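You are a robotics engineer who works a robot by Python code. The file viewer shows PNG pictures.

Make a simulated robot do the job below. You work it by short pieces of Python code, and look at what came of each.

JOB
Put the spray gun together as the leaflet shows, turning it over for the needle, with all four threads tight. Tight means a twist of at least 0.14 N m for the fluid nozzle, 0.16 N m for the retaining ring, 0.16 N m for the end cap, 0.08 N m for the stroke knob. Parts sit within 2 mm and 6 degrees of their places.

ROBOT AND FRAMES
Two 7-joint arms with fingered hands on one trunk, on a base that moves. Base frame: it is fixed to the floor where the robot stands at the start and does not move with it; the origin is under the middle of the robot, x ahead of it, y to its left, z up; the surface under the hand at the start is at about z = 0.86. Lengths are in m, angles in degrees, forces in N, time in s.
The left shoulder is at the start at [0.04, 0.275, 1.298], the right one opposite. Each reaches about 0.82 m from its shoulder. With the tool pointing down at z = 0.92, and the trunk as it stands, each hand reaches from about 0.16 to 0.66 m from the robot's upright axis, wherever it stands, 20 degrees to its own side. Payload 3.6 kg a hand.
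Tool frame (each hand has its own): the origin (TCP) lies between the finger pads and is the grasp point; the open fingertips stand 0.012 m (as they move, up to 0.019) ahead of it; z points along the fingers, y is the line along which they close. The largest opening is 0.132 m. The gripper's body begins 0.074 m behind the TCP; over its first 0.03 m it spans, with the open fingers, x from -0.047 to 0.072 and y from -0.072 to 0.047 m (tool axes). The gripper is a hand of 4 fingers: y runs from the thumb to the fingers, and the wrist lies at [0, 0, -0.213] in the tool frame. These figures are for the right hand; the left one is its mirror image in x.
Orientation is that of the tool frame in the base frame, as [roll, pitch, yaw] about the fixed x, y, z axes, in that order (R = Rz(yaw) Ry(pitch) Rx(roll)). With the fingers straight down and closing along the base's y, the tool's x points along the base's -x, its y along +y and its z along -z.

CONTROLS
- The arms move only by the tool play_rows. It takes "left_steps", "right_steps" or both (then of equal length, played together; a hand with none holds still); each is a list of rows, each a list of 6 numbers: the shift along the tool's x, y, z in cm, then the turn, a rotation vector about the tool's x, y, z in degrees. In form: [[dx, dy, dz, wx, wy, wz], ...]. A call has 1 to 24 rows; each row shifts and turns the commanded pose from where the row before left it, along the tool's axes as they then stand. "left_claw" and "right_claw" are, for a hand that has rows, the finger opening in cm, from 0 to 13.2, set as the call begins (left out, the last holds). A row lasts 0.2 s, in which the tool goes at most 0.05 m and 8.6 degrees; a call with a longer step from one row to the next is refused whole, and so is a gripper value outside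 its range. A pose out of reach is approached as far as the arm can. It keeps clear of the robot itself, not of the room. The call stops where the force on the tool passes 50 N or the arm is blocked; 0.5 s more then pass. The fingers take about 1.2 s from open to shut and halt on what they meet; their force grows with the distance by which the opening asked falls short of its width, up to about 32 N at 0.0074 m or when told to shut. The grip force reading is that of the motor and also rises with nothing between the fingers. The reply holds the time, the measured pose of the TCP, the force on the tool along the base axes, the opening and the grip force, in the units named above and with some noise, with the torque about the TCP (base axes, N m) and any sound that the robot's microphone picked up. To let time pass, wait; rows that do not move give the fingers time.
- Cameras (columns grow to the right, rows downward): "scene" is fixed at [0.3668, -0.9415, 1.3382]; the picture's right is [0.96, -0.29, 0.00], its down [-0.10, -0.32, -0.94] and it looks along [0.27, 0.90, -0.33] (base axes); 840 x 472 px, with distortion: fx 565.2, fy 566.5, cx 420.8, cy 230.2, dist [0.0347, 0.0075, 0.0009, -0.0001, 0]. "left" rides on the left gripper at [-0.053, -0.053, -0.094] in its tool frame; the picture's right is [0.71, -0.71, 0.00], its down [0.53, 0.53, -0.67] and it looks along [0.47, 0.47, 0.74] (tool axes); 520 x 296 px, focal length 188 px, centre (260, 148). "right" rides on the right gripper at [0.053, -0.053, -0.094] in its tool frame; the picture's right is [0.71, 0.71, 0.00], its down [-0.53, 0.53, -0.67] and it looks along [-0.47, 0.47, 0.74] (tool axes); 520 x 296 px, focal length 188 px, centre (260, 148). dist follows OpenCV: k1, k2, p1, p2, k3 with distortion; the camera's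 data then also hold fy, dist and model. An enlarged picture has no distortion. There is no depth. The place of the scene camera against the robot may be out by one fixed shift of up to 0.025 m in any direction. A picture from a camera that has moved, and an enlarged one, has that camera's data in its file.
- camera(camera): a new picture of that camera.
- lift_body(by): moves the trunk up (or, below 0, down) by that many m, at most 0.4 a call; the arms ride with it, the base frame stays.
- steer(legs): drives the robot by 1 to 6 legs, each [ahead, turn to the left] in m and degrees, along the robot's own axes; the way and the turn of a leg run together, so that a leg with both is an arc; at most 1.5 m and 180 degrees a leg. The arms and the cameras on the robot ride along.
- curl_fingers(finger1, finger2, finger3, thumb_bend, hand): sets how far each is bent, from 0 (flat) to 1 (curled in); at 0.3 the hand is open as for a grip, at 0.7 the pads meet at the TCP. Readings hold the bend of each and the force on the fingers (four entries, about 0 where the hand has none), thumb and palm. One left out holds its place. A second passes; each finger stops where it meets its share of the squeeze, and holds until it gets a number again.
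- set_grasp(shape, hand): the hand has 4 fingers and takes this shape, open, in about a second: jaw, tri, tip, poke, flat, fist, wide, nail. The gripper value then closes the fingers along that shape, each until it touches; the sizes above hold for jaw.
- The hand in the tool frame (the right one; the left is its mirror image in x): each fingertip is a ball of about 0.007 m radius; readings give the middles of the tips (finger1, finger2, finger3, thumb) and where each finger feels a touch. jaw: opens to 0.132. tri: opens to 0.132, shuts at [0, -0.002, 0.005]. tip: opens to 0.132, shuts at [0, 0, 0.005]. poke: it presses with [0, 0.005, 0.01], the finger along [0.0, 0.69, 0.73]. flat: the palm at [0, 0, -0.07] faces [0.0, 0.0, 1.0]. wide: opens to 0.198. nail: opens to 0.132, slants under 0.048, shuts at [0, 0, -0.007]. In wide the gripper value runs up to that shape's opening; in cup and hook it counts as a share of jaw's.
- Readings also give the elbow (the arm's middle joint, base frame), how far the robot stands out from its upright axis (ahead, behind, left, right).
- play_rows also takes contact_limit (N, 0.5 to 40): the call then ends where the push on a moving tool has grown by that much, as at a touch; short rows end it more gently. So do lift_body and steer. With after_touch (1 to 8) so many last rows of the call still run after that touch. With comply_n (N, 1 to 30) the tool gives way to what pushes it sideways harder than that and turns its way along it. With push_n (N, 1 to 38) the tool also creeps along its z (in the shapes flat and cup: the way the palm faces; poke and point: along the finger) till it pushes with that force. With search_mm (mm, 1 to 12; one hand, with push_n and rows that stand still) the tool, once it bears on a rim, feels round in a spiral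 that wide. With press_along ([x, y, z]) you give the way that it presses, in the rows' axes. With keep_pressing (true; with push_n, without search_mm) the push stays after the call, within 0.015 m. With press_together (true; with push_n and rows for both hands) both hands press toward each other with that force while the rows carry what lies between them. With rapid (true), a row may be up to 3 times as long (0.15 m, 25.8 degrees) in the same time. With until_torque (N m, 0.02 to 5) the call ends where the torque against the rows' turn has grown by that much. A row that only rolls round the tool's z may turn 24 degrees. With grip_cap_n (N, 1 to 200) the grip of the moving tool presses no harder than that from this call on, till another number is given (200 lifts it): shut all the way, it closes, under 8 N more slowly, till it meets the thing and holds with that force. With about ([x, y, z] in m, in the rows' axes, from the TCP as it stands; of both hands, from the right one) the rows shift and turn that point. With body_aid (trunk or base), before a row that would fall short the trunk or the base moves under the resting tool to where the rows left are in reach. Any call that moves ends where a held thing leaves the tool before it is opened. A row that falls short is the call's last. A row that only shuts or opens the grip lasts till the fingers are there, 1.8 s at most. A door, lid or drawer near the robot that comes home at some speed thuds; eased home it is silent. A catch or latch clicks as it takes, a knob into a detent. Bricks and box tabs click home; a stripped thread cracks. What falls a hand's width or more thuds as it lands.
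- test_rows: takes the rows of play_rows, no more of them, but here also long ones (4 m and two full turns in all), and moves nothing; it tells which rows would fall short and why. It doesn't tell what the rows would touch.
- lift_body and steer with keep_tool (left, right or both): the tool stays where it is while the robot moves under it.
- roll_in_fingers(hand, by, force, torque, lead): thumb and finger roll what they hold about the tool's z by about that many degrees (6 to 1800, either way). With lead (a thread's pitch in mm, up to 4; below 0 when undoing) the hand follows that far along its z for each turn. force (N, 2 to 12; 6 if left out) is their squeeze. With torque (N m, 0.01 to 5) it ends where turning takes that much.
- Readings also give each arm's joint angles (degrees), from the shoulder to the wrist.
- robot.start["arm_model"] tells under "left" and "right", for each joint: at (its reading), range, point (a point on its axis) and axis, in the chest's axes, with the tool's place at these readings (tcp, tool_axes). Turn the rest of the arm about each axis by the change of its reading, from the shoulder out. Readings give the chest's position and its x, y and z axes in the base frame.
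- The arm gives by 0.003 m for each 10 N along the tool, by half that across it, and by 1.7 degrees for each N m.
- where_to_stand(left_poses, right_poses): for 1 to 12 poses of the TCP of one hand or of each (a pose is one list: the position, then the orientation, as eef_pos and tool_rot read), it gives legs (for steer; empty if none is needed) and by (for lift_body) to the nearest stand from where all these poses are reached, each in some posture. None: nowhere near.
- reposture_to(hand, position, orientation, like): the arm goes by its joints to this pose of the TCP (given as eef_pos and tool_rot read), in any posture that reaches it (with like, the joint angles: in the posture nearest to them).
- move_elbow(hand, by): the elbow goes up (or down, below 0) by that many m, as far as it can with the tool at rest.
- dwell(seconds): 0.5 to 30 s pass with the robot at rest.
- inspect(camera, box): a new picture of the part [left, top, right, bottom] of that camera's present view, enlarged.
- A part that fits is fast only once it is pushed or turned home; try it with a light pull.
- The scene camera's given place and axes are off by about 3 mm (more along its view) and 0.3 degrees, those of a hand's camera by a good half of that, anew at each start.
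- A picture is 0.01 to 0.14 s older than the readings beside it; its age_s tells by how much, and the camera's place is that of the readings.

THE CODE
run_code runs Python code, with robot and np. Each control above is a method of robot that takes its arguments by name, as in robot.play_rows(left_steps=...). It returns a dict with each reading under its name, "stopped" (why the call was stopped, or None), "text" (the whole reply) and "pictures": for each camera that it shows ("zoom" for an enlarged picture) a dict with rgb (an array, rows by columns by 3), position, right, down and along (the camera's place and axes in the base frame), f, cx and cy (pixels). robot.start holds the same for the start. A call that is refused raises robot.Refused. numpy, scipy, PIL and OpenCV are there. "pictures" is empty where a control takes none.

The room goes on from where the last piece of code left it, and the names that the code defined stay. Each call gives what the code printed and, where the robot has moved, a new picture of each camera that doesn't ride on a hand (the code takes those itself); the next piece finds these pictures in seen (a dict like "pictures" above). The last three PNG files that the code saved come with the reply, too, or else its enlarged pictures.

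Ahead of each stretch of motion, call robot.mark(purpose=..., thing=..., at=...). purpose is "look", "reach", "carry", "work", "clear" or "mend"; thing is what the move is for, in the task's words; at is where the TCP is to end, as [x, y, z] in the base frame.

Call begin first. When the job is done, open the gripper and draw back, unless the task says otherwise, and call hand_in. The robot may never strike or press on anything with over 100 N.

Request:
begin()

```text
The code runs in /workdir/runs/start0.
clock: 0.0
left_eef_pos: [0.4141, 0.0674, 1.279]
left_tool_rot: [-180.0, -0.1, 179.9]
left_wrist_force: [0.3, 0.7, -0.3]
left_wrist_torque: [-0.01, -0.03, -0.01]
left_gripper_width: 0.1317
left_grasp_force: 0.1
left_shape: jaw
left_bend: [0.3, 0.3, 0.3, 0.3]
left_finger forces: [0.1, 0.0, 0.0, 0.1, 0.1, 0.1]
left_fingertips: [[-0.0734, 0.0004, 0.0053], [-0.0004, 0.0727, 0.0047], [0.0732, 0.0002, 0.0054], [-0.0004, -0.074, 0.0049]]
left_joint angles: [104.3, 37.7, -61.7, 89.1, -70.8, 105.8, -11.8]
left_elbow: [0.3326, 0.3294, 1.4083]
right_eef_pos: [0.4418, -0.2306, 1.2146]
right_tool_rot: [-180.0, -0.1, 180.0]
right_wrist_force: [0.2, -0.9, 0.2]
right_wrist_torque: [0.03, 0.04, -0.02]
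right_gripper_width: 0.1321
right_grasp_force: 0.1
right_shape: jaw
right_bend: [0.3, 0.3, 0.3, 0.3]
right_finger forces: [0.0, 0.1, 0.1, 0.1, 0.2, 0.0]
right_fingertips: [[0.0721, 0.0006, 0.0043], [0.0, 0.0725, 0.0046], [-0.0719, 0.0, 0.0045], [-0.0003, -0.0722, 0.0055]]
right_joint angles: [77.8, 54.2, -43.4, 100.9, 96.0, -114.8, -26.2]
right_elbow: [0.3009, -0.4505, 1.3074]
trunk travel left (down, up): [-0.55, 0.126]
robot x, y, heading: [-0.0022, -0.0003, -0.2]
stands out: [0.523, 0.25, 0.396, 0.527]
chest position: [0.0021, 0.001, 1.2734]
chest axes: [[1.0, 0.0, -0.0051], [0.0, 1.0, 0.0], [0.0051, 0.0, 1.0]]
at 0 s; pictures: scene
```

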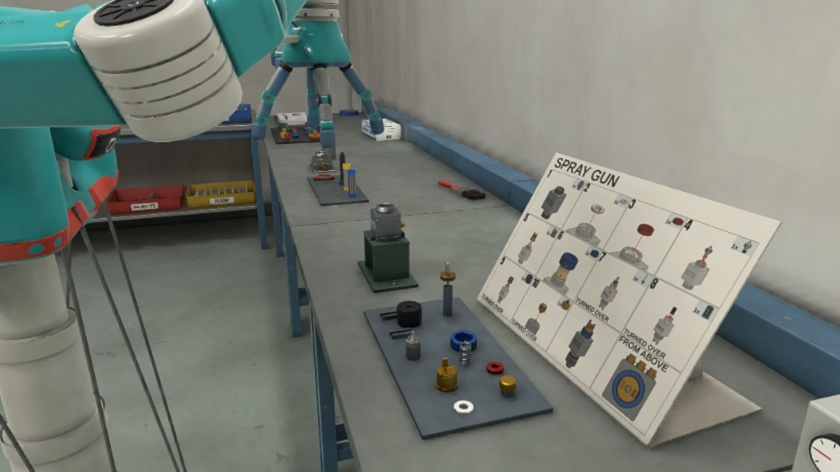

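```python
import numpy as np
from PIL import Image
def save(p,name,scale=1):
    im=Image.fromarray(np.asarray(p['rgb']).astype(np.uint8))
    if scale!=1: im=im.resize((int(im.width*scale),int(im.height*scale)),Image.LANCZOS)
    im.save(name)
r=robot.inspect(camera='scene',box=[470,140,790,450]); print(r['text']); p=r['pictures']['zoom']; save(p,'a.png'); print(p['rgb'].shape,{k:v for k,v in p.items() if k!='rgb'})
r=robot.inspect(camera='scene',box=[340,250,570,445]); save(r['pictures']['zoom'],'b.png')
r=robot.inspect(camera='scene',box=[330,190,450,300]); save(r['pictures']['zoom'],'c.png')
print(robot.start.keys())
```

```text
1.54 times; it has an f, cx and cy of its own
(475, 840, 3) {'position': array([ 0.3668, -0.9415,  1.3382]), 'right': array([ 0.9583, -0.2857,  0.    ]), 'down': array([-0.0951, -0.3188, -0.943 ]), 'along': array([ 0.2695,  0.9037, -0.3327]), 'f': 871.4, 'cx': 184.9, 'cy': 138.6, 'age_s': 0.117}
dict_keys(['stopped', 'text', 'clock', 'left_eef_pos', 'left_tool_rot', 'left_wrist_force', 'left_wrist_torque', 'left_gripper_width', 'left_grasp_force', 'left_shape', 'left_bend', 'left_finger forces', 'left_fingertips', 'left_joint angles', 'left_elbow', 'right_eef_pos', 'right_tool_rot', 'right_wrist_force', 'right_wrist_torque', 'right_gripper_width', 'right_grasp_force', 'right_shape', 'right_bend', 'right_finger forces', 'right_fingertips', 'right_joint angles', 'right_elbow', 'trunk travel left (down, up)', 'robot x, y, heading', 'stands out', 'chest position', 'chest axes', 'pictures', 'arm_model'])
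at 0 s; pictures: a.png, b.png, c.png
```

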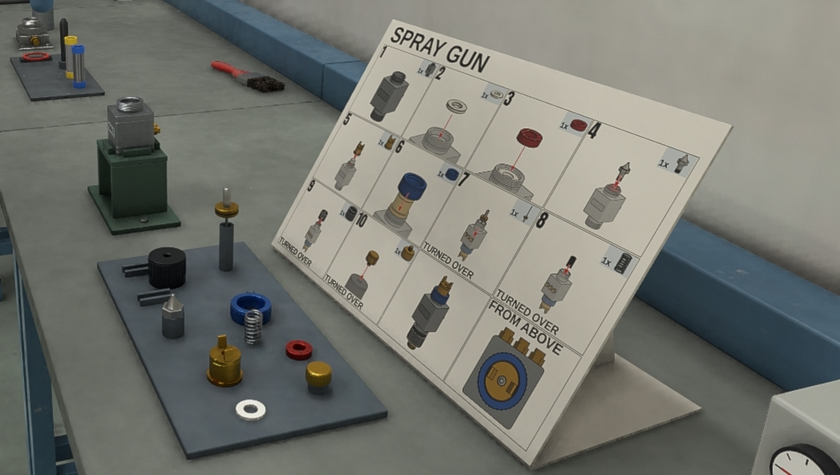

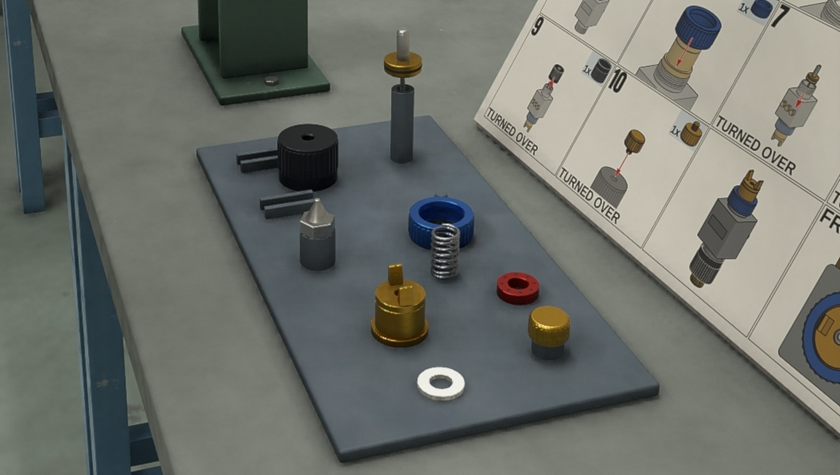

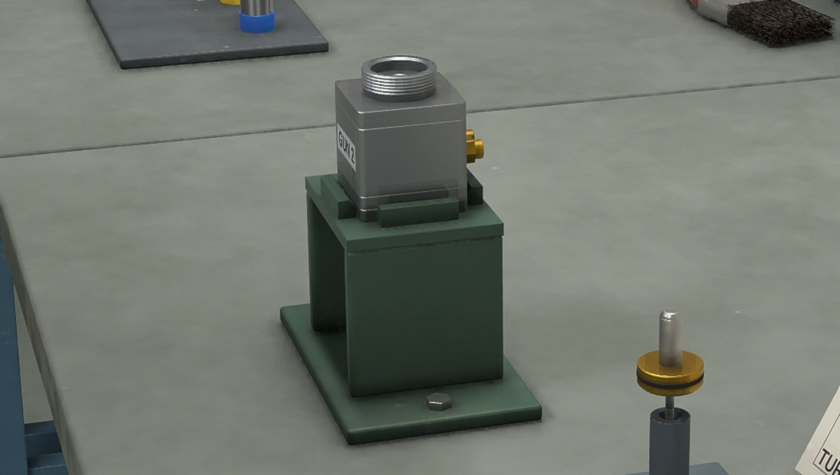

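```python
def zoom(box,name,cam='scene'):
    r=robot.inspect(camera=cam,box=list(box)); p=r['pictures']['zoom']; save(p,name); return p
zoom([520,160,660,270],'a.png');zoom([620,200,770,320],'b.png');zoom([490,220,630,320],'c.png')
```

```text
at 0 s; pictures: a.png, b.png, c.png
```

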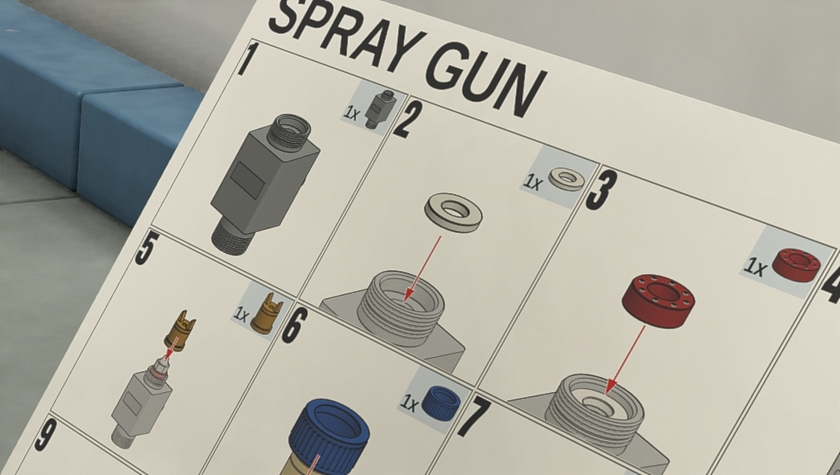

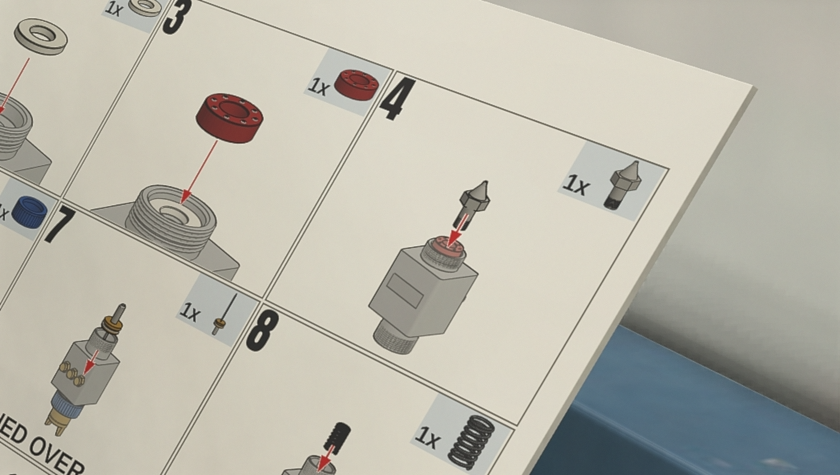

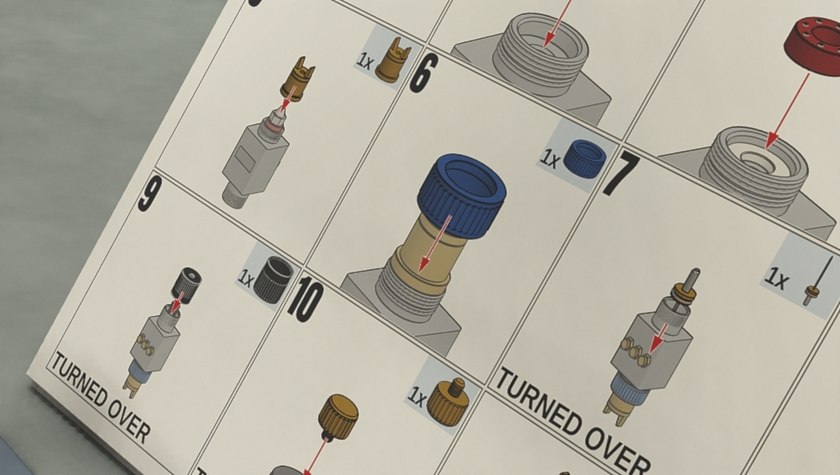

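```python
zoom([470,265,610,375],'a.png');zoom([580,260,720,360],'b.png');zoom([560,320,700,440],'c.png')
```

```text
at 0 s; pictures: a.png, b.png, c.png
```

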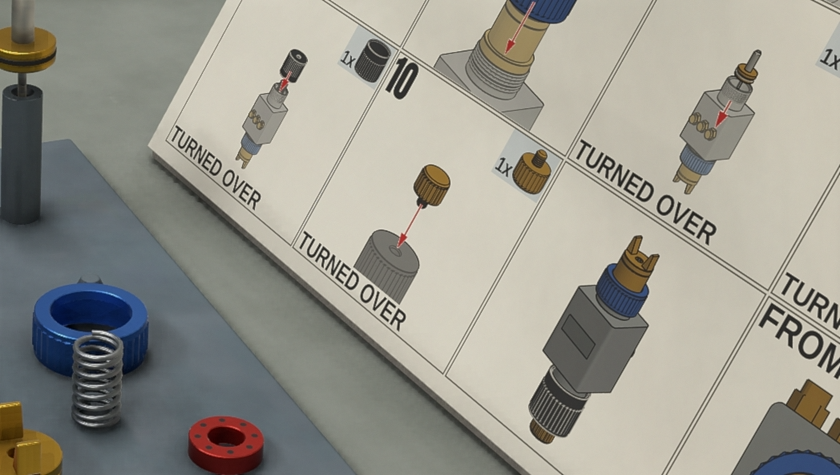

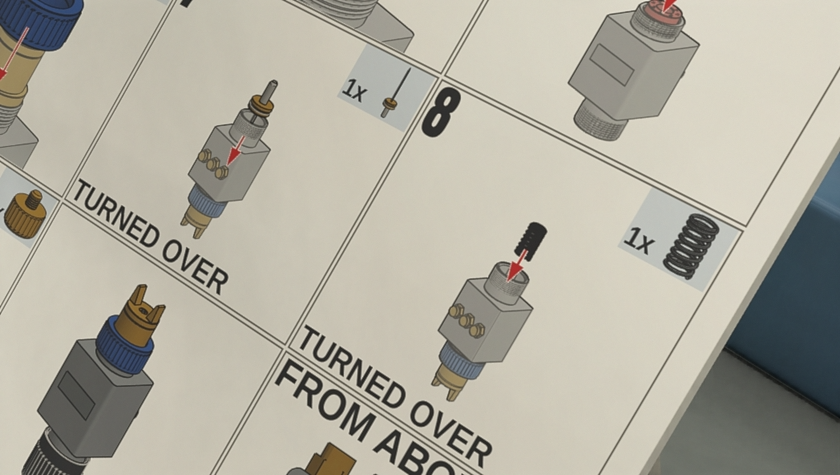

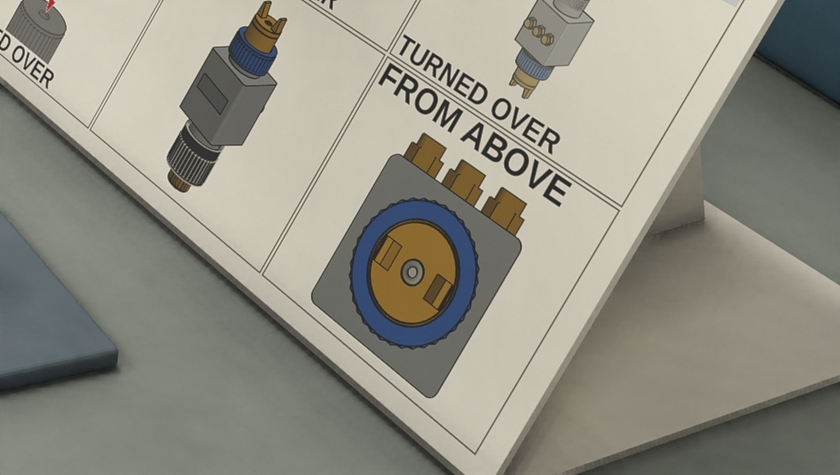

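```python
pl=robot.camera(camera='left')['pictures']['left'];pr=robot.camera(camera='right')['pictures']['right']
save(pl,'a.png',2);save(pr,'b.png',2)
for p in (pl,pr): print({k:v for k,v in p.items() if k!='rgb'})
print(robot.start['arm_model'])
```

```text
{'position': array([0.4668, 0.014 , 1.372 ]), 'right': array([-0.7075, -0.7067, -0.0008]), 'down': array([-0.5262,  0.526 ,  0.6682]), 'along': array([-0.4717,  0.4732, -0.744 ]), 'f': 187.8, 'cx': 260.0, 'cy': 148.0, 'age_s': 0.03}
{'position': array([ 0.391 , -0.2854,  1.3082]), 'right': array([-0.707 ,  0.7072,  0.0012]), 'down': array([0.5272, 0.5258, 0.6675]), 'along': array([ 0.4715,  0.4725, -0.7446]), 'f': 187.8, 'cx': 260.0, 'cy': 148.0, 'age_s': 0.05}
{'left': {'at': [104.31, 37.7, -61.69, 89.13, -70.82, 105.81, -11.81], 'range': [[-66.0, 170.0], [-23.0, 147.0], [-147.0, 147.0], [2.0, 144.0], [-164.0, 164.0], [-115.0, 115.0], [-172.0, 172.0]], 'point': [[0.0188, 0.2146, 0.0015], [0.0382, 0.2752, 0.0255], [0.1231, 0.3002, 0.0559], [0.3266, 0.3308, 0.1349], [0.3709, 0.2521, 0.1694], [0.4091, 0.0677, 0.223], [0.4095, 0.0677, 0.168]], 'axis': [[0.0003, -0.9553, -0.2955], [-0.2481, -0.2863, 0.9255], [-0.9072, -0.2664, -0.3256], [0.3795, -0.1844, -0.9066], [-0.1952, 0.9419, -0.2733], [0.9788, 0.2045, 0.0058], [-0.0059, -0.0002, 1.0]], 'slides': [False, False, False, False, False, False, False], 'tcp': [0.4104, 0.0677, 0.0101], 'tool_axes': [[-1.0, 0.0001, -0.0059], [0.0001, 1.0, 0.0002], [0.0059, 0.0002, -1.0]]}, 'right': {'at': [77.81, 54.16, -43.45, 100.9, 95.99, -114.81, -26.24], 'range': [[-66.0, 170.0], [-23.0, 147.0], [-147.0, 147.0], [2.0, 144.0], [-164.0, 164.0], [-115.0, 115.0], [-172.0, 172.0]], 'point': [[0.0188, -0.2146, 0.0015], [0.0384, -0.2779, 0.0167], [0.1115, -0.3363, 0.0183], [0.2983, -0.452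, 0.0347], [0.3605, -0.391, 0.0764], [0.4388, -0.2316, 0.159], [0.439, -0.2316, 0.104]], 'axis': [[-0.0003, -0.9553, 0.2955], [-0.2103, -0.2889, -0.934], [0.7809, -0.6244, 0.0173], [-0.2824, -0.3282, 0.9014], [0.3995, 0.814, 0.4216], [0.8968, -0.4423, 0.0042], [0.0048, 0.0001, -1.0]], 'slides': [False, False, False, False, False, False, False], 'tcp': [0.4398, -0.2316, -0.0539], 'tool_axes': [[-1.0, 0.0002, -0.0048], [0.0002, 1.0, 0.0001], [0.0048, 0.0001, -1.0]]}}
at 0 s; pictures: a.png, b.png
```

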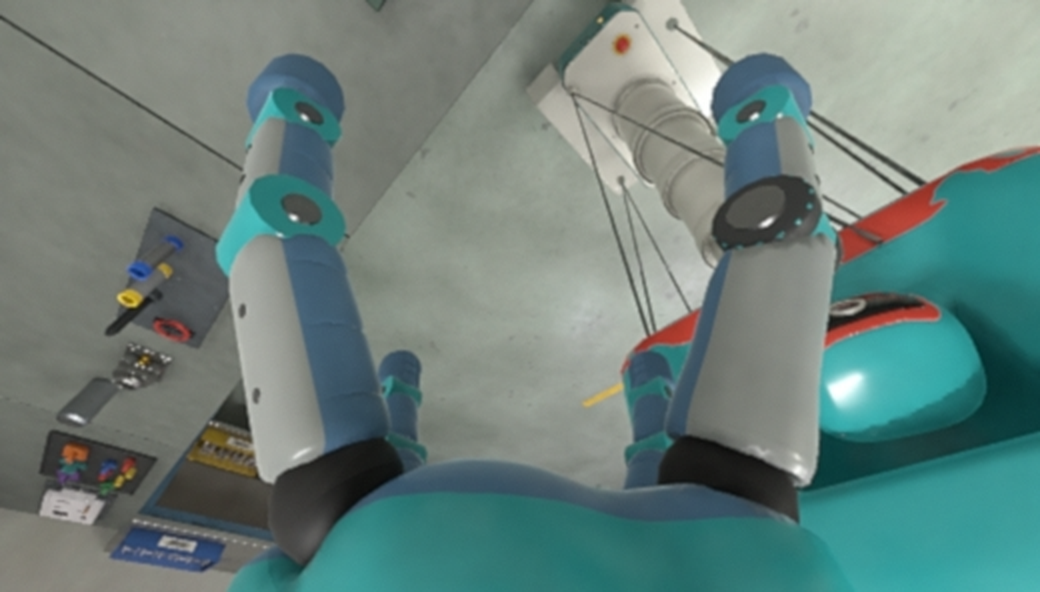

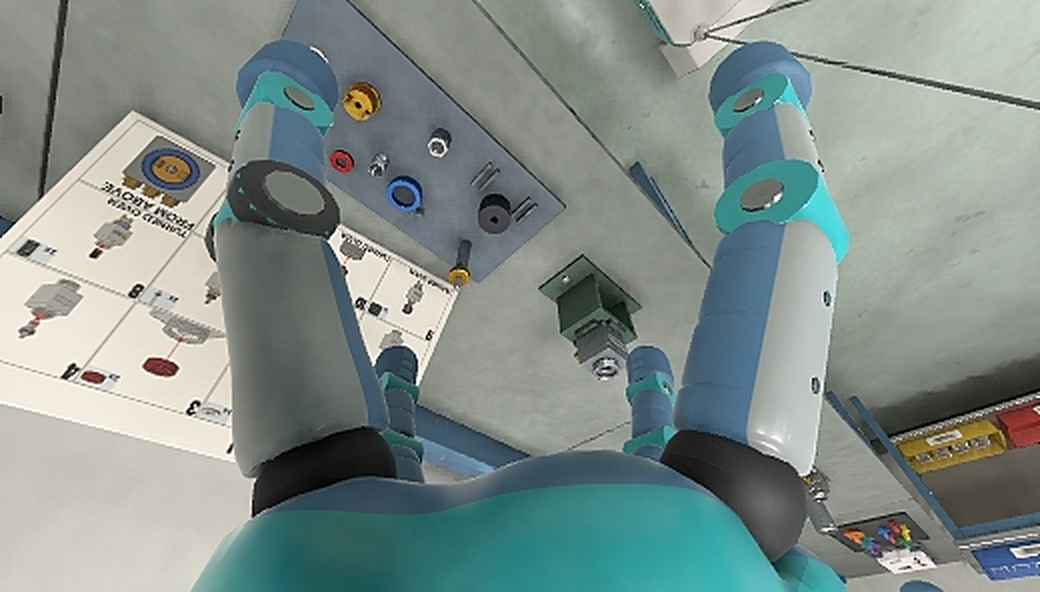

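```python
Z={}
Z['r_tray1']=zoom([155,30,245,100],'a.png','right');Z['r_tray2']=zoom([190,75,290,150],'b.png','right');Z['r_body']=zoom([250,120,350,195],'c.png','right')
for k,p in Z.items(): print(k,p['rgb'].shape,{k:v for k,v in p.items() if k!='rgb'})
```

```text
r_tray1 (296, 520, 3) {'position': array([ 0.391 , -0.2854,  1.3082]), 'right': array([-0.707 ,  0.7072,  0.0012]), 'down': array([0.5272, 0.5258, 0.6675]), 'along': array([ 0.4715,  0.4725, -0.7446]), 'f': 794.0, 'cx': 513.7, 'cy': 499.0, 'age_s': 0.05}
r_tray2 (296, 520, 3) {'position': array([ 0.391 , -0.2854,  1.3082]), 'right': array([-0.707 ,  0.7072,  0.0012]), 'down': array([0.5272, 0.5258, 0.6675]), 'along': array([ 0.4715,  0.4725, -0.7446]), 'f': 741.1, 'cx': 338.9, 'cy': 288.1, 'age_s': 0.05}
r_body (296, 520, 3) {'position': array([ 0.391 , -0.2854,  1.3082]), 'right': array([-0.707 ,  0.7072,  0.0012]), 'down': array([0.5272, 0.5258, 0.6675]), 'along': array([ 0.4715,  0.4725, -0.7446]), 'f': 741.1, 'cx': 102.1, 'cy': 110.5, 'age_s': 0.05}
at 0 s; pictures: a.png, b.png, c.png
```

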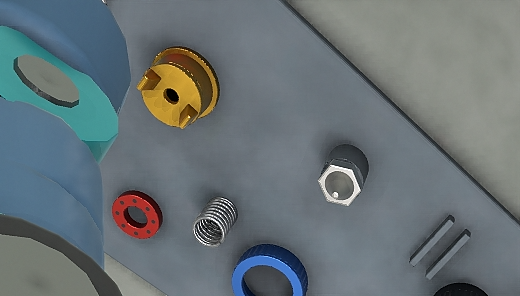

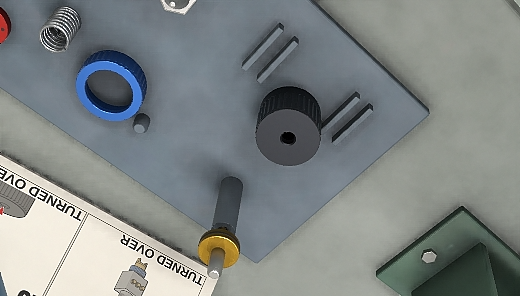

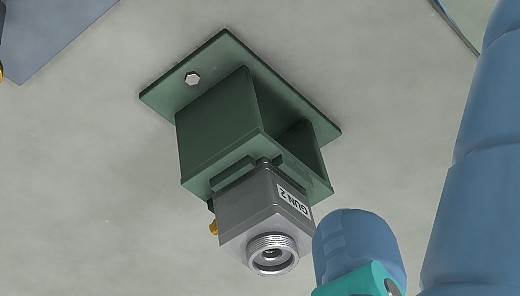

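```python
Z['s_tray1']=zoom([410,345,550,424],'a.png');Z['s_tray2']=zoom([365,290,505,369],'b.png');Z['s_body']=zoom([320,195,460,274],'c.png')
for k,p in Z.items(): print(k,p['rgb'].shape,{k:v for k,v in p.items() if k!='rgb'})
```

```text
r_tray1 (296, 520, 3) {'position': array([ 0.391 , -0.2854,  1.3082]), 'right': array([-0.707 ,  0.7072,  0.0012]), 'down': array([0.5272, 0.5258, 0.6675]), 'along': array([ 0.4715,  0.4725, -0.7446]), 'f': 794.0, 'cx': 513.7, 'cy': 499.0, 'age_s': 0.05}
r_tray2 (296, 520, 3) {'position': array([ 0.391 , -0.2854,  1.3082]), 'right': array([-0.707 ,  0.7072,  0.0012]), 'down': array([0.5272, 0.5258, 0.6675]), 'along': array([ 0.4715,  0.4725, -0.7446]), 'f': 741.1, 'cx': 338.9, 'cy': 288.1, 'age_s': 0.05}
r_body (296, 520, 3) {'position': array([ 0.391 , -0.2854,  1.3082]), 'right': array([-0.707 ,  0.7072,  0.0012]), 'down': array([0.5272, 0.5258, 0.6675]), 'along': array([ 0.4715,  0.4725, -0.7446]), 'f': 741.1, 'cx': 102.1, 'cy': 110.5, 'age_s': 0.05}
s_tray1 (475, 840, 3) {'position': array([ 0.3668, -0.9415,  1.3382]), 'right': array([ 0.9583, -0.2857,  0.    ]), 'down': array([-0.0951, -0.3188, -0.943 ]), 'along': array([ 0.2695,  0.9037, -0.3327]), 'f': 3402.7, 'cx': 64.8, 'cy': -685.3, 'age_s': 0.117}
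s_tray2 (475, 840, 3) {'position': array([ 0.3668, -0.9415,  1.3382]), 'right': array([ 0.9583, -0.2857,  0.    ]), 'down': array([-0.0951, -0.3188, -0.943 ]), 'along': array([ 0.2695,  0.9037, -0.3327]), 'f': 3394.8, 'cx': 334.9, 'cy': -356.5, 'age_s': 0.117}
s_body (475, 840, 3) {'position': array([ 0.3668, -0.9415,  1.3382]), 'right': array([ 0.9583, -0.2857,  0.    ]), 'down': array([-0.0951, -0.3188, -0.943 ]), 'along': array([ 0.2695,  0.9037, -0.3327]), 'f': 3394.8, 'cx': 604.7, 'cy': 211.3, 'age_s': 0.117}
at 0 s; pictures: a.png, b.png, c.png
```

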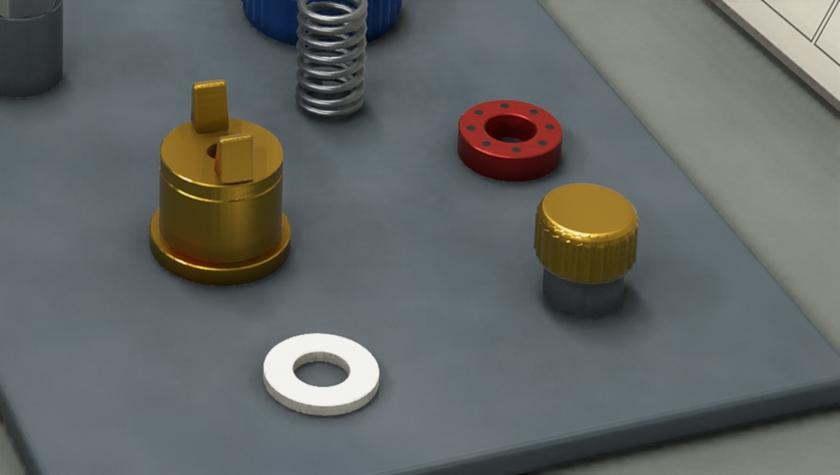

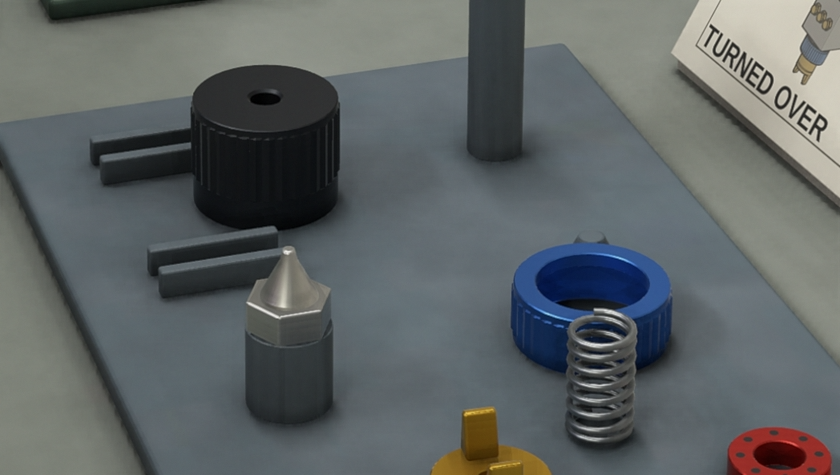

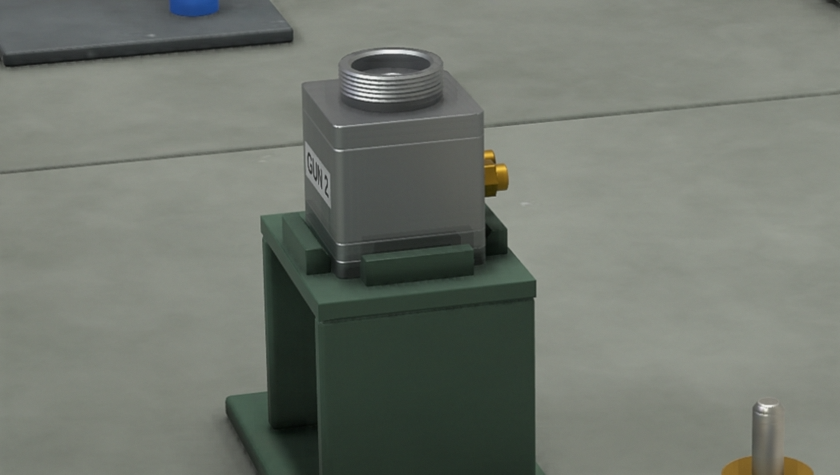

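```python
from scipy.spatial.transform import Rotation as Rot
np.set_printoptions(precision=4,suppress=True,linewidth=150)
def ray(p,u,v):
    d=np.array(p['along'])+np.array(p['right'])*(u-p['cx'])/p['f']+np.array(p['down'])*(v-p['cy'])/p['f']
    return np.array(p['position'],float),d/np.linalg.norm(d)
def proj(p,X,shift=0):
    d=np.array(X,float)-np.array(p['position'])-shift
    z=d@np.array(p['along'])
    return np.stack([p['cx']+p['f']*(d@np.array(p['right']))/z,p['cy']+p['f']*(d@np.array(p['down']))/z],-1)
def tri(rays):
    A=np.zeros((3,3));b=np.zeros(3)
    for o,d in rays:
        M=np.eye(3)-np.outer(d,d);A+=M;b+=M@o
    X=np.linalg.solve(A,b)
    return X,[np.linalg.norm(np.cross(X-o,d)) for o,d in rays]
def onz(p,u,v,z,shift=0):
    o,d=ray(p,u,v);o=o+shift;return o+d*(z-o[2])/d[2]
C={'cap':(('s_tray1',222,151),('r_tray1',171,96)),'red':(('s_tray1',510,129),('r_tray1',133,217)),
'spring':(('s_tray2',602,327),('r_tray1',208,232)),'nozzle':(('s_tray2',288,250),('r_tray1',335,195)),
'ring':(('s_tray2',592,276),('r_tray2',108,91)),'peg':(('s_tray2',591,238),('r_tray2',140,128)),'endcap':(('s_tray2',265,97),('r_tray2',288,138)),
'needle':(('s_body',766,403),('r_tray2',214,275)),'corner':(('s_tray2',563,44),('r_tray2',259,262)),'body':(('s_body',391,62),('r_body',271,259))}
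for k,c in C.items():
    rs=[ray(Z[n],u,v) for n,u,v in c];X,e=tri(rs);n=np.cross(rs[0][1],rs[1][1]);n/=np.linalg.norm(n)
    print(k,X,np.round(e,4),n,(rs[1][0]-rs[0][0])@n)
Z['s_lh']=zoom([240,0,400,160],'a.png');Z['s_lh2']=zoom([245,90,395,175],'b.png')
S=robot.start
def pose(r,h): return np.array(r[h+'_eef_pos']),Rot.from_euler('xyz',r[h+'_tool_rot'],degrees=True).as_matrix()
for h in ('left','right'):
    P,R=pose(S,h)
    for t in S[h+'_fingertips']: X=P+R@np.array(t);print(h,X,proj(Z['s_lh'],X),proj(Z['s_lh2'],X))
```

```text
cap [ 0.5843 -0.3226  0.9064] [0.0041 0.0041] [-0.9039  0.0265 -0.4269] 0.008295411151519707
red [ 0.6617 -0.3084  0.8887] [0.0039 0.0039] [-0.8438  0.0183 -0.5364] 0.007706576167674377
spring [ 0.6284 -0.2758  0.9103] [0.0043 0.0043] [-0.8635  0.022  -0.5039] 0.008629093180796918
nozzle [ 0.5597 -0.2424  0.9248] [0.004 0.004] [-0.9199  0.0283 -0.3911] 0.008063397768000882
ring [ 0.641  -0.2354  0.8995] [0.0048 0.0048] [-0.8593  0.023  -0.511 ] 0.009642550436100683
peg [ 0.6522 -0.206   0.8927] [0.0046 0.0046] [-0.8532  0.0218 -0.5211] 0.00926448537493584
endcap [ 0.5812 -0.1425  0.9137] [0.0044 0.0044] [-0.9086  0.028  -0.4167] 0.00888792773602679
needle [ 0.6499 -0.1343  0.9784] [0.0044 0.0044] [-0.7962  0.015  -0.6049] 0.008716510343866793
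corner [ 0.6928 -0.0734  0.8801] [0.0057 0.0057] [-0.8284  0.0222 -0.5597] 0.011337696732951845
body [0.5917 0.0634 1.0227] [0.0051 0.0051] [-0.8381  0.0215 -0.5451] 0.010148741106395099
left [0.4875 0.0677 1.2736] [417.9254 206.8396] [ 416.6472 -109.8036]
left [0.4146 0.1401 1.2743] [280.3371 200.1557] [ 159.1018 -122.3148]
left [0.3409 0.0677 1.2737] [148.8388 211.6565] [ -87.0441 -100.7871]
left [ 0.4144 -0.0066  1.2741] [294.1257 217.631 ] [184.912  -89.6036]
right [ 0.3697 -0.23    1.2104] [226.2903 420.5416] [ 57.934  290.2157]
right [ 0.4418 -0.1581  1.21  ] [386.8475 384.941 ] [358.4738 223.5766]
right [ 0.5137 -0.2306  1.21  ] [574.5697 403.9664] [709.8626 259.1894]
right [ 0.4421 -0.3028  1.2091] [428.8553 448.1191] [437.1063 341.8368]
at 0 s; pictures: a.png, b.png
```

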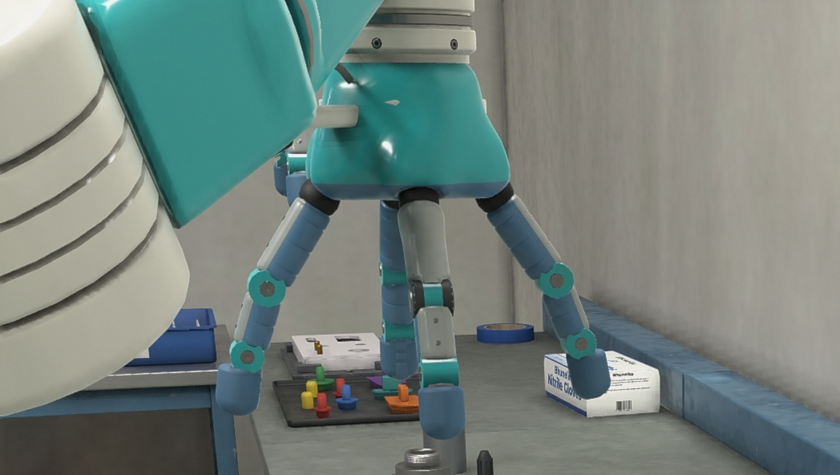

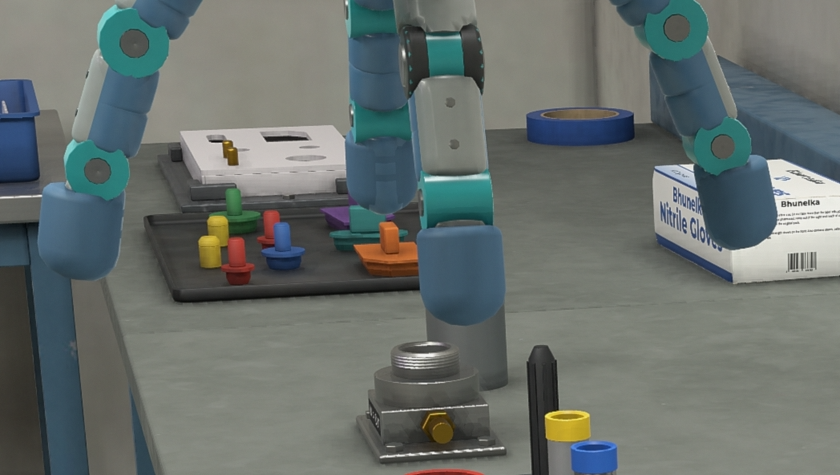

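```python
from scipy.optimize import least_squares
P,R=pose(S,'right')
tips=[P+R@np.array(t) for t in S['right_fingertips']]
obs=[(78,248),(381,187),(737,218),(461,291)]
def res(s):
    o=[]
    for X,uv in zip(tips,obs): o+=list((proj(Z['s_lh2'],X,s)-np.array(uv))/5)
    for k,c in C.items():
        rs=[ray(Z[n],u,v) for n,u,v in c];n=np.cross(rs[0][1],rs[1][1]);n/=np.linalg.norm(n)
        o.append((rs[1][0]-rs[0][0]-s)@n/0.001)
    return o
f=least_squares(res,np.zeros(3));print(f.x,np.round(f.fun,1))
for extra in (-0.01,0,0.01):
  sh=f.x+extra*np.array(Z['s_lh']['along'])
  print(sh)
  for k,c in C.items():
    rs=[ray(Z[n],u,v) for n,u,v in c];rs[0]=(rs[0][0]+sh,rs[0][1]);X,e=tri(rs);print('  ',k,X,np.round(e,4))
SH=f.x
Z['s_stand']=zoom([335,195,435,297],'a.png')
Z['s_needle']=zoom([400,255,500,325],'b.png')
Z['s_base']=zoom([0,150,420,472],'c.png')
```

```text
[-0.0048  0.0051 -0.0099] [-0.2 -0.1 -0.6 -0.4 -0.6  0.1  0.1  1.1 -0.4 -1.7 -0.6 -0.4  0.4 -0.1  0.3 -1.2  1.7  0.6]
[-0.0075 -0.0039 -0.0066]
   cap [ 0.5824 -0.3229  0.8992] [0.0006 0.0006]
   red [ 0.6602 -0.3085  0.882 ] [0.001 0.001]
   spring [ 0.6268 -0.2756  0.9035] [0.0005 0.0005]
   nozzle [ 0.5579 -0.2416  0.9172] [0.0006 0.0006]
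   ring [ 0.6395 -0.2348  0.8925] [0. 0.]
   peg [ 0.6508 -0.2051  0.8857] [0.0002 0.0002]
   endcap [ 0.5797 -0.1402  0.9058] [0.0003 0.0003]
   needle [ 0.6483 -0.1329  0.9724] [0.0006 0.0006]
   corner [ 0.6918 -0.0712  0.8729] [0.0008 0.0008]
   body [0.5903 0.0684 1.016 ] [0.0002 0.0002]
[-0.0048  0.0051 -0.0099]
   cap [ 0.5816 -0.3227  0.9019] [0.0002 0.0002]
   red [ 0.6586 -0.3083  0.8849] [0.0009 0.0009]
   spring [ 0.6257 -0.2757  0.9059] [0.0003 0.0003]
   nozzle [ 0.5575 -0.2418  0.9192] [0.0002 0.0002]
   ring [ 0.6384 -0.2351  0.8948] [0.0002 0.0002]
   peg [ 0.6497 -0.2055  0.888 ] [0. 0.]
   endcap [ 0.5794 -0.1408  0.9073] [0.0001 0.0001]
   needle [ 0.6477 -0.1332  0.9732] [0.0006 0.0006]
   corner [ 0.6906 -0.072   0.8747] [0.0009 0.0009]
   body [0.5912 0.0697 1.015 ] [0.0003 0.0003]
[-0.0021  0.0142 -0.0132]
   cap [ 0.5808 -0.3225  0.9045] [0.0002 0.0002]
   red [ 0.657  -0.3082  0.8877] [0.0007 0.0007]
   spring [ 0.6246 -0.2757  0.9083] [0.0001 0.0001]
   nozzle [ 0.5572 -0.2421  0.9211] [0.0003 0.0003]
   ring [ 0.6372 -0.2353  0.8971] [0.0004 0.0004]
   peg [ 0.6485 -0.2059  0.8902] [0.0001 0.0001]
   endcap [ 0.5792 -0.1413  0.9089] [0.0005 0.0005]
   needle [ 0.647  -0.1336  0.9741] [0.0006 0.0006]
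   corner [ 0.6895 -0.0729  0.8766] [0.0009 0.0009]
   body [0.592 0.071 1.014] [0.0004 0.0004]
at 0 s; pictures: a.png, b.png, c.png
```

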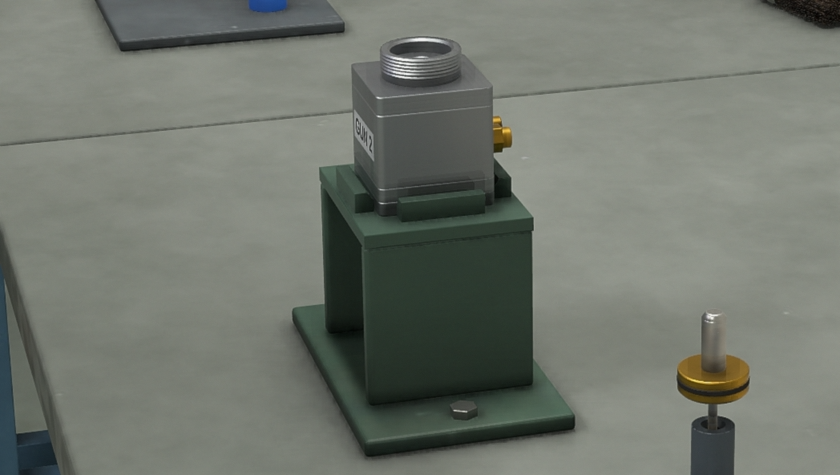

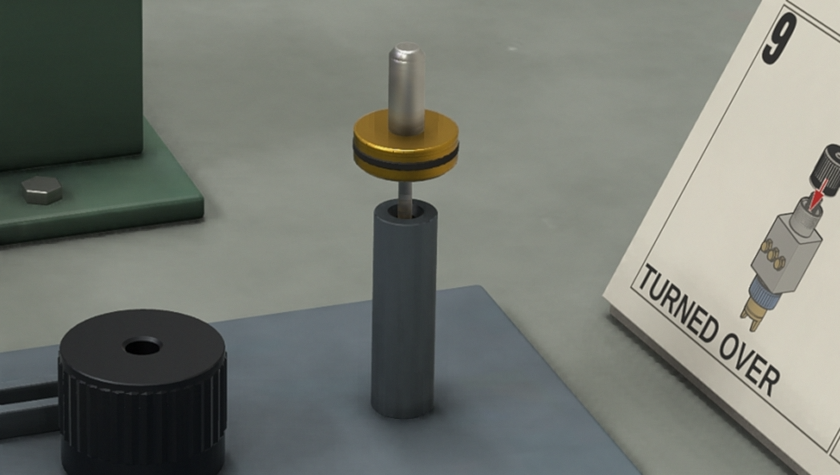

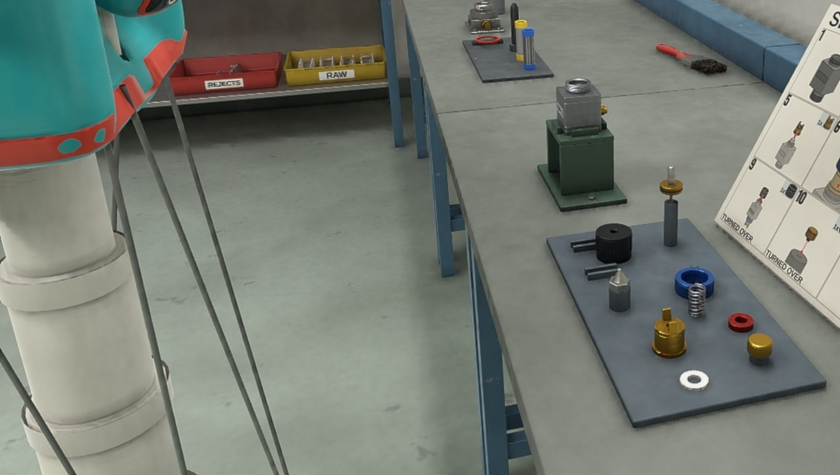

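```python
zt=0.873
print('washer',onz(Z['s_tray1'],321,368,zt+.002,SH)); print('knob base front',onz(Z['s_tray1'],584,315,zt,SH))
print('red bottom',onz(Z['s_tray1'],510,181,zt,SH))
for uv in [(437,108),(500,370),(535,470)]: print('edge',onz(Z['s_base'],*uv,0.867,SH))
Z['s_all']=zoom([340,130,840,472],'a.png')
Z['r_base']=zoom([290,0,420,74],'b.png','right')
Z['l_base']=zoom([240,0,400,100],'c.png','left')
pts={'w':[0.60,-0.385,0.88],'red':[0.659,-0.308,0.88],'knob':[0.66,-0.375,0.9],'needle':[0.648,-0.133,1.06],'body':[0.591,0.07,1.02],'body2':[0.591,0.07,1.13]}
for yaw in (180,90,-90):
    r=robot.where_to_stand(right_poses=[v+[180,0,yaw] for v in pts.values()]);print(yaw,r['text'])
```

```text
washer [ 0.5886 -0.3678  0.875 ]
knob base front [ 0.6515 -0.3643  0.873 ]
red bottom [ 0.6567 -0.3123  0.873 ]
edge [0.4331 0.4649 0.867 ]
edge [ 0.4308 -0.2965  0.867 ]
edge [ 0.4383 -0.427   0.867 ]
180 legs: [[0.0, 18.4], [0.2372, 0.0], [0.0, -18.4]]
by: 0.0
90 legs: [[0.0, 18.4], [0.2372, 0.0], [0.0, -18.4]]
by: 0.0
-90 legs: [[0.0, 18.4], [0.2372, 0.0], [0.0, -18.4]]
by: 0.0
at 0 s; pictures: scene, a.png, b.png, c.png
```

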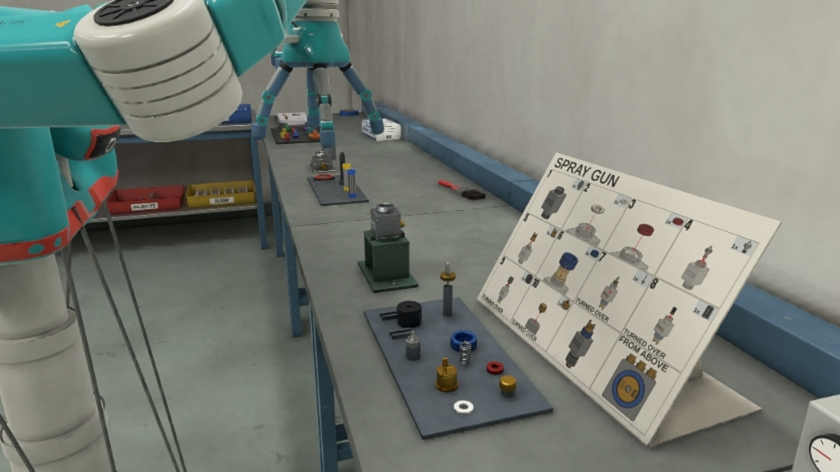

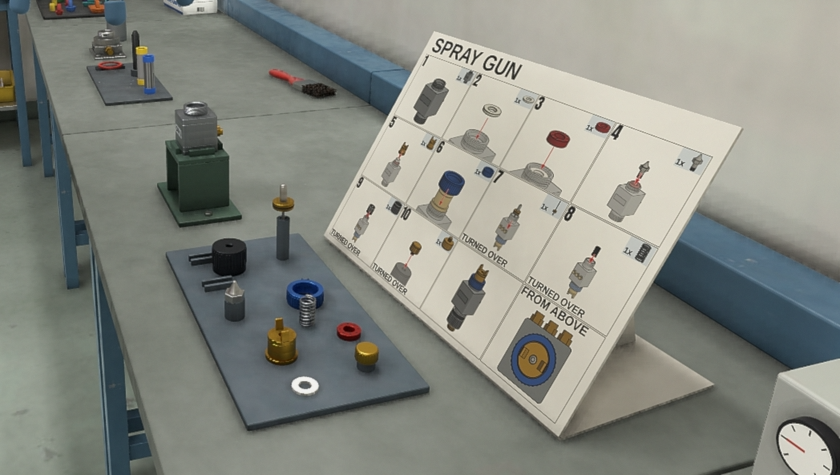

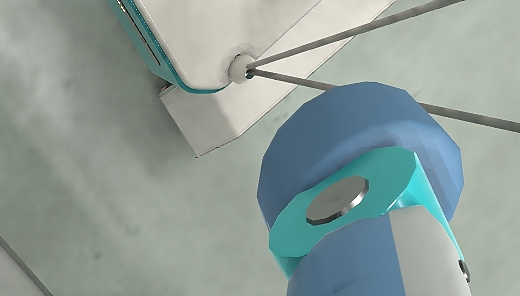

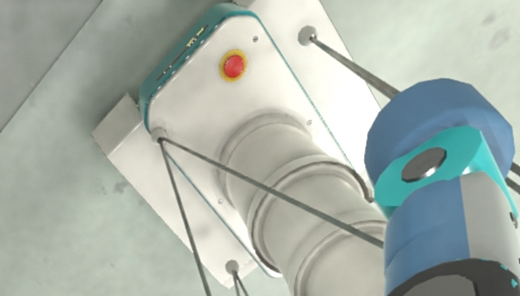

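```python
for z in (0.1,0.2,0.3): print('base corner',onz(Z['r_base'],198,157,z),onz(Z['l_base'],93,133,z),onz(Z['l_base'],143,90,z))
print('leaflet bottom',onz(Z['s_all'],324,238,0.868,SH),onz(Z['s_all'],558,436,0.868,SH))
for uv in [(166,252),(298,234),(429,388),(247,425)]: print('tray',onz(Z['s_all'],*uv,0.873,SH))
AM=S['arm_model']
def fk(h,q,full=False):
    m=AM[h];T=np.eye(4);pts=[]
    for i in range(7):
        a=np.array(m['axis'][i]);a=a/np.linalg.norm(a);p=np.array(m['point'][i])
        pts.append(T[:3,:3]@p+T[:3,3])
        Rr=Rot.from_rotvec(a*np.radians(q[i]-m['at'][i])).as_matrix();Ti=np.eye(4);Ti[:3,:3]=Rr;Ti[:3,3]=p-Rr@p;T=T@Ti
    p=T[:3,:3]@np.array(m['tcp'])+T[:3,3];Rr=T[:3,:3]@np.array(m['tool_axes']).T
    return (p,Rr,pts) if full else (p,Rr)
def ik(h,p,Rm,chest,q0=None):
    m=AM[h];lo,hi=np.array(m['range']).T;q0=np.array(m['at'] if q0 is None else q0,float)
    def f(q):
        pp,RR=fk(h,q)
        mid=(lo+hi)/2
        return np.r_[(pp+chest-p)*1000,Rot.from_matrix(RR@Rm.T).as_rotvec()*300,0.5*((q-mid)/(hi-lo)*2)**4,0.002*(q-q0)]
    s=least_squares(f,np.clip(q0,lo+1,hi-1),bounds=(lo,hi));return s.x,np.linalg.norm(s.fun[:6])
def RY(yaw): return Rot.from_euler('xyz',[180,0,yaw],degrees=True).as_matrix()
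print(fk('right',AM['right']['at']))
pts={'w':[0.589,-0.368,0.88],'red':[0.659,-0.308,0.88],'knob':[0.653,-0.355,0.9],'needle':[0.648,-0.133,1.06],'body':[0.591,0.07,1.02],'body2':[0.591,0.07,1.14]}
for bx,dz in ((0.15,0),(0.15,0.05)):
  for yaw in (180,90,-90):
    for k,v in pts.items():
        q,e=ik('right',np.array(v),RY(yaw),np.array([bx,0,1.27+dz]));print(bx,dz,yaw,k,np.round(q),round(e,1))
```

```text
base corner [0.2487 0.214  0.1   ] [0.242  0.2098 0.1   ] [0.2269 0.087  0.1   ]
base corner [0.2605 0.1727 0.2   ] [0.2596 0.1944 0.2   ] [0.2457 0.0813 0.2   ]
base corner [0.2723 0.1314 0.3   ] [0.2773 0.179  0.3   ] [0.2646 0.0755 0.3   ]
leaflet bottom [ 0.7231 -0.0817  0.868 ] [ 0.7731 -0.486   0.868 ]
tray [ 0.518 -0.071  0.873]
tray [ 0.6913 -0.0706  0.873 ]
tray [ 0.6967 -0.4026  0.873 ]
tray [ 0.5225 -0.4032  0.873 ]
(array([ 0.4398, -0.2316, -0.0539]), array([[-1.    ,  0.0002,  0.0048],
       [ 0.0002,  1.    ,  0.0001],
       [-0.0048,  0.0001, -1.    ]]))
0.15 0 180 w [ 49.  64. -70.  94.  75. -69. -49.] 0.0
0.15 0 180 red [ 58.  49. -73.  76.  78. -72. -51.] 0.0
0.15 0 180 knob [ 58.  56. -72.  78.  80. -72. -56.] 0.0
0.15 0 180 needle [ 89.  40. -83.  85.  96. -81. -28.] 0.0
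0.15 0 180 body [ 92.   8. -84.  66.  94. -80. -14.] 0.0
0.15 0 180 body2 [106.  13. -82.  67. 107. -86. -16.] 0.0
0.15 0 90 w [ 47.  63. -67.  93.  74. -71.  40.] 0.0
0.15 0 90 red [ 57.  49. -71.  76.  77. -73.  38.] 0.0
0.15 0 90 knob [ 57.  56. -70.  78.  80. -73.  34.] 0.0
0.15 0 90 needle [ 89.  40. -84.  85.  97. -81.  62.] 0.0
0.15 0 90 body [ 92.   8. -84.  66.  94. -80.  75.] 0.0
0.15 0 90 body2 [107.  13. -83.  67. 108. -85.  74.] 0.0
0.15 0 -90 w [  55.   65.  -79.   94.   79.  -64. -138.] 0.0
0.15 0 -90 red [  62.   50.  -79.   76.   82.  -68. -141.] 0.0
0.15 0 -90 knob [  61.   57.  -77.   78.   84.  -69. -145.] 0.0
0.15 0 -90 needle [  88.   40.  -82.   85.   96.  -82. -118.] 0.0
0.15 0 -90 body [  92.    8.  -83.   66.   93.  -80. -104.] 0.0
0.15 0 -90 body2 [ 105.   13.  -81.   67.  106.  -86. -106.] 0.0
0.15 0.05 180 w [ 44.  58. -69.  87.  71. -67. -52.] 0.0
0.15 0.05 180 red [ 53.  43. -71.  68.  74. -69. -55.] 0.0
0.15 0.05 180 knob [ 53.  51. -70.  72.  76. -69. -59.] 0.0
0.15 0.05 180 needle [ 82.  38. -82.  84.  90. -79. -28.] 0.0
0.15 0.05 180 body [ 86.   5. -84.  63.  88. -78. -16.] 0.0
0.15 0.05 180 body2 [100.  11. -83.  68. 102. -83. -15.] 0.0
0.15 0.05 90 w [ 42.  57. -64.  87.  69. -69.  37.] 0.0
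0.15 0.05 90 red [ 52.  43. -68.  68.  72. -71.  34.] 0.0
0.15 0.05 90 knob [ 51.  50. -67.  71.  75. -71.  31.] 0.0
0.15 0.05 90 needle [ 82.  38. -82.  84.  91. -79.  62.] 0.0
0.15 0.05 90 body [ 86.   5. -84.  63.  88. -78.  74.] 0.0
0.15 0.05 90 body2 [101.  11. -84.  68. 103. -82.  75.] 0.0
0.15 0.05 -90 w [  53.   60.  -82.   87.   77.  -59. -139.] 0.0
0.15 0.05 -90 red [  58.   45.  -80.   68.   80.  -64. -144.] 0.0
0.15 0.05 -90 knob [  57.   52.  -79.   72.   82.  -65. -148.] 0.0
0.15 0.05 -90 needle [  82.   38.  -82.   84.   90.  -79. -118.] 0.0
0.15 0.05 -90 body [  86.    5.  -84.   63.   88.  -78. -106.] 0.0
0.15 0.05 -90 body2 [ 100.   11.  -82.   68.  101.  -83. -105.] 0.0
at 0 s; pictures: none, as the robot has not moved
```

```python
from scipy.spatial.transform import Slerp
def rd(n=1,h='right'):
    rs=[robot.camera(camera=h) for i in range(n)]
    return rs
rs=rd(6)
for r in rs: print(r.get('clock'),r.get('right_eef_pos'),r.get('right_tool_rot'),r.get('right_wrist_force'),r.get('robot x, y, heading'),r['pictures']['right']['position'])
print(rs[0].keys())
RLpark=np.array([[0,0,-1],[1,0,0],[0,-1,0]],float).T
ch=np.array([0.15,0,1.27])
q=None
sl=Slerp([0,1],Rot.from_matrix([RY(180),RLpark]))
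for t in np.linspace(0,1,6):
    q,e=ik('left',np.array([0.564,0.067,1.279])*(1-t)+t*np.array([0.50,0.30,1.17]),sl(t).as_matrix(),ch,q);print(np.round(q),round(e,1))
q,e=ik('left',np.array([0.52,0.08,1.17]),RLpark,ch,q);print(np.round(q),round(e,1))
q,e=ik('left',np.array([0.59,0.07,1.1]),RY(90),ch,q);print(np.round(q),round(e,1))
q,e=ik('left',np.array([0.59,0.07,0.99]),RY(90),ch,q);print(np.round(q),round(e,1))
# stand geometry
p=Z['s_stand']
def ony(p,u,v,y,shift=0):
    o,d=ray(p,u,v);o=o+shift;return o+d*(y-o[1])/d[1]
for n,uv,y in [('blk top L',(376,98),0.046),('blk top R',(493,87),0.046),('blk bot L',(377,215),0.046),('plate L',(363,238),0.033),('plate R',(533,219),0.033),('plate under',(363,250),0.033),('fence L',(401,204),0.04),('fence R',(484,196),0.04),('wall bot',(368,404),0.033),('port',(510,138),0.056)]:
    print(n,ony(p,*uv,y,SH))
```

```text
None None None None None [ 0.391  -0.2854  1.3082]
None None None None None [ 0.391  -0.2854  1.3082]
None None None None None [ 0.391  -0.2854  1.3082]
None None None None None [ 0.391  -0.2854  1.3082]
None None None None None [ 0.391  -0.2854  1.3082]
None None None None None [ 0.391  -0.2854  1.3082]
dict_keys(['stopped', 'text', 'taken', 'pictures'])
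[124.  42. -91.  88. -53.  87. -23.] 0.0
[114.  63. -83. 115. -67.  70. -29.] 0.0
[ 91.  83. -68. 131. -75.  53. -48.] 0.0
[ 33.  88. -21. 132. -63.  42. -90.] 0.0
[   8.   56.   10.  122.  -58.   67. -124.] 0.0
[   9.   39.   18.  105.  -49.   92. -149.] 0.0
[  18.   22.   -7.  118.  -76.   69. -137.] 0.0
[  96.   37.  -83.   94.  -79.   81. -105.] 0.0
[  89.   32.  -92.   92.  -87.   71. -104.] 0.0
blk top L [0.5673 0.046  1.0032]
blk top R [0.6155 0.046  1.0034]
blk bot L [0.5664 0.046  0.9535]
plate L [0.5577 0.033  0.9493]
plate R [0.6283 0.033  0.9499]
plate under [0.5576 0.033  0.9442]
fence L [0.5751 0.04   0.9595]
fence R [0.6096 0.04   0.9593]
wall bot [0.5577 0.033  0.8766]
port [0.625  0.056  0.9775]
at 0 s; pictures: none, as the robot has not moved
```

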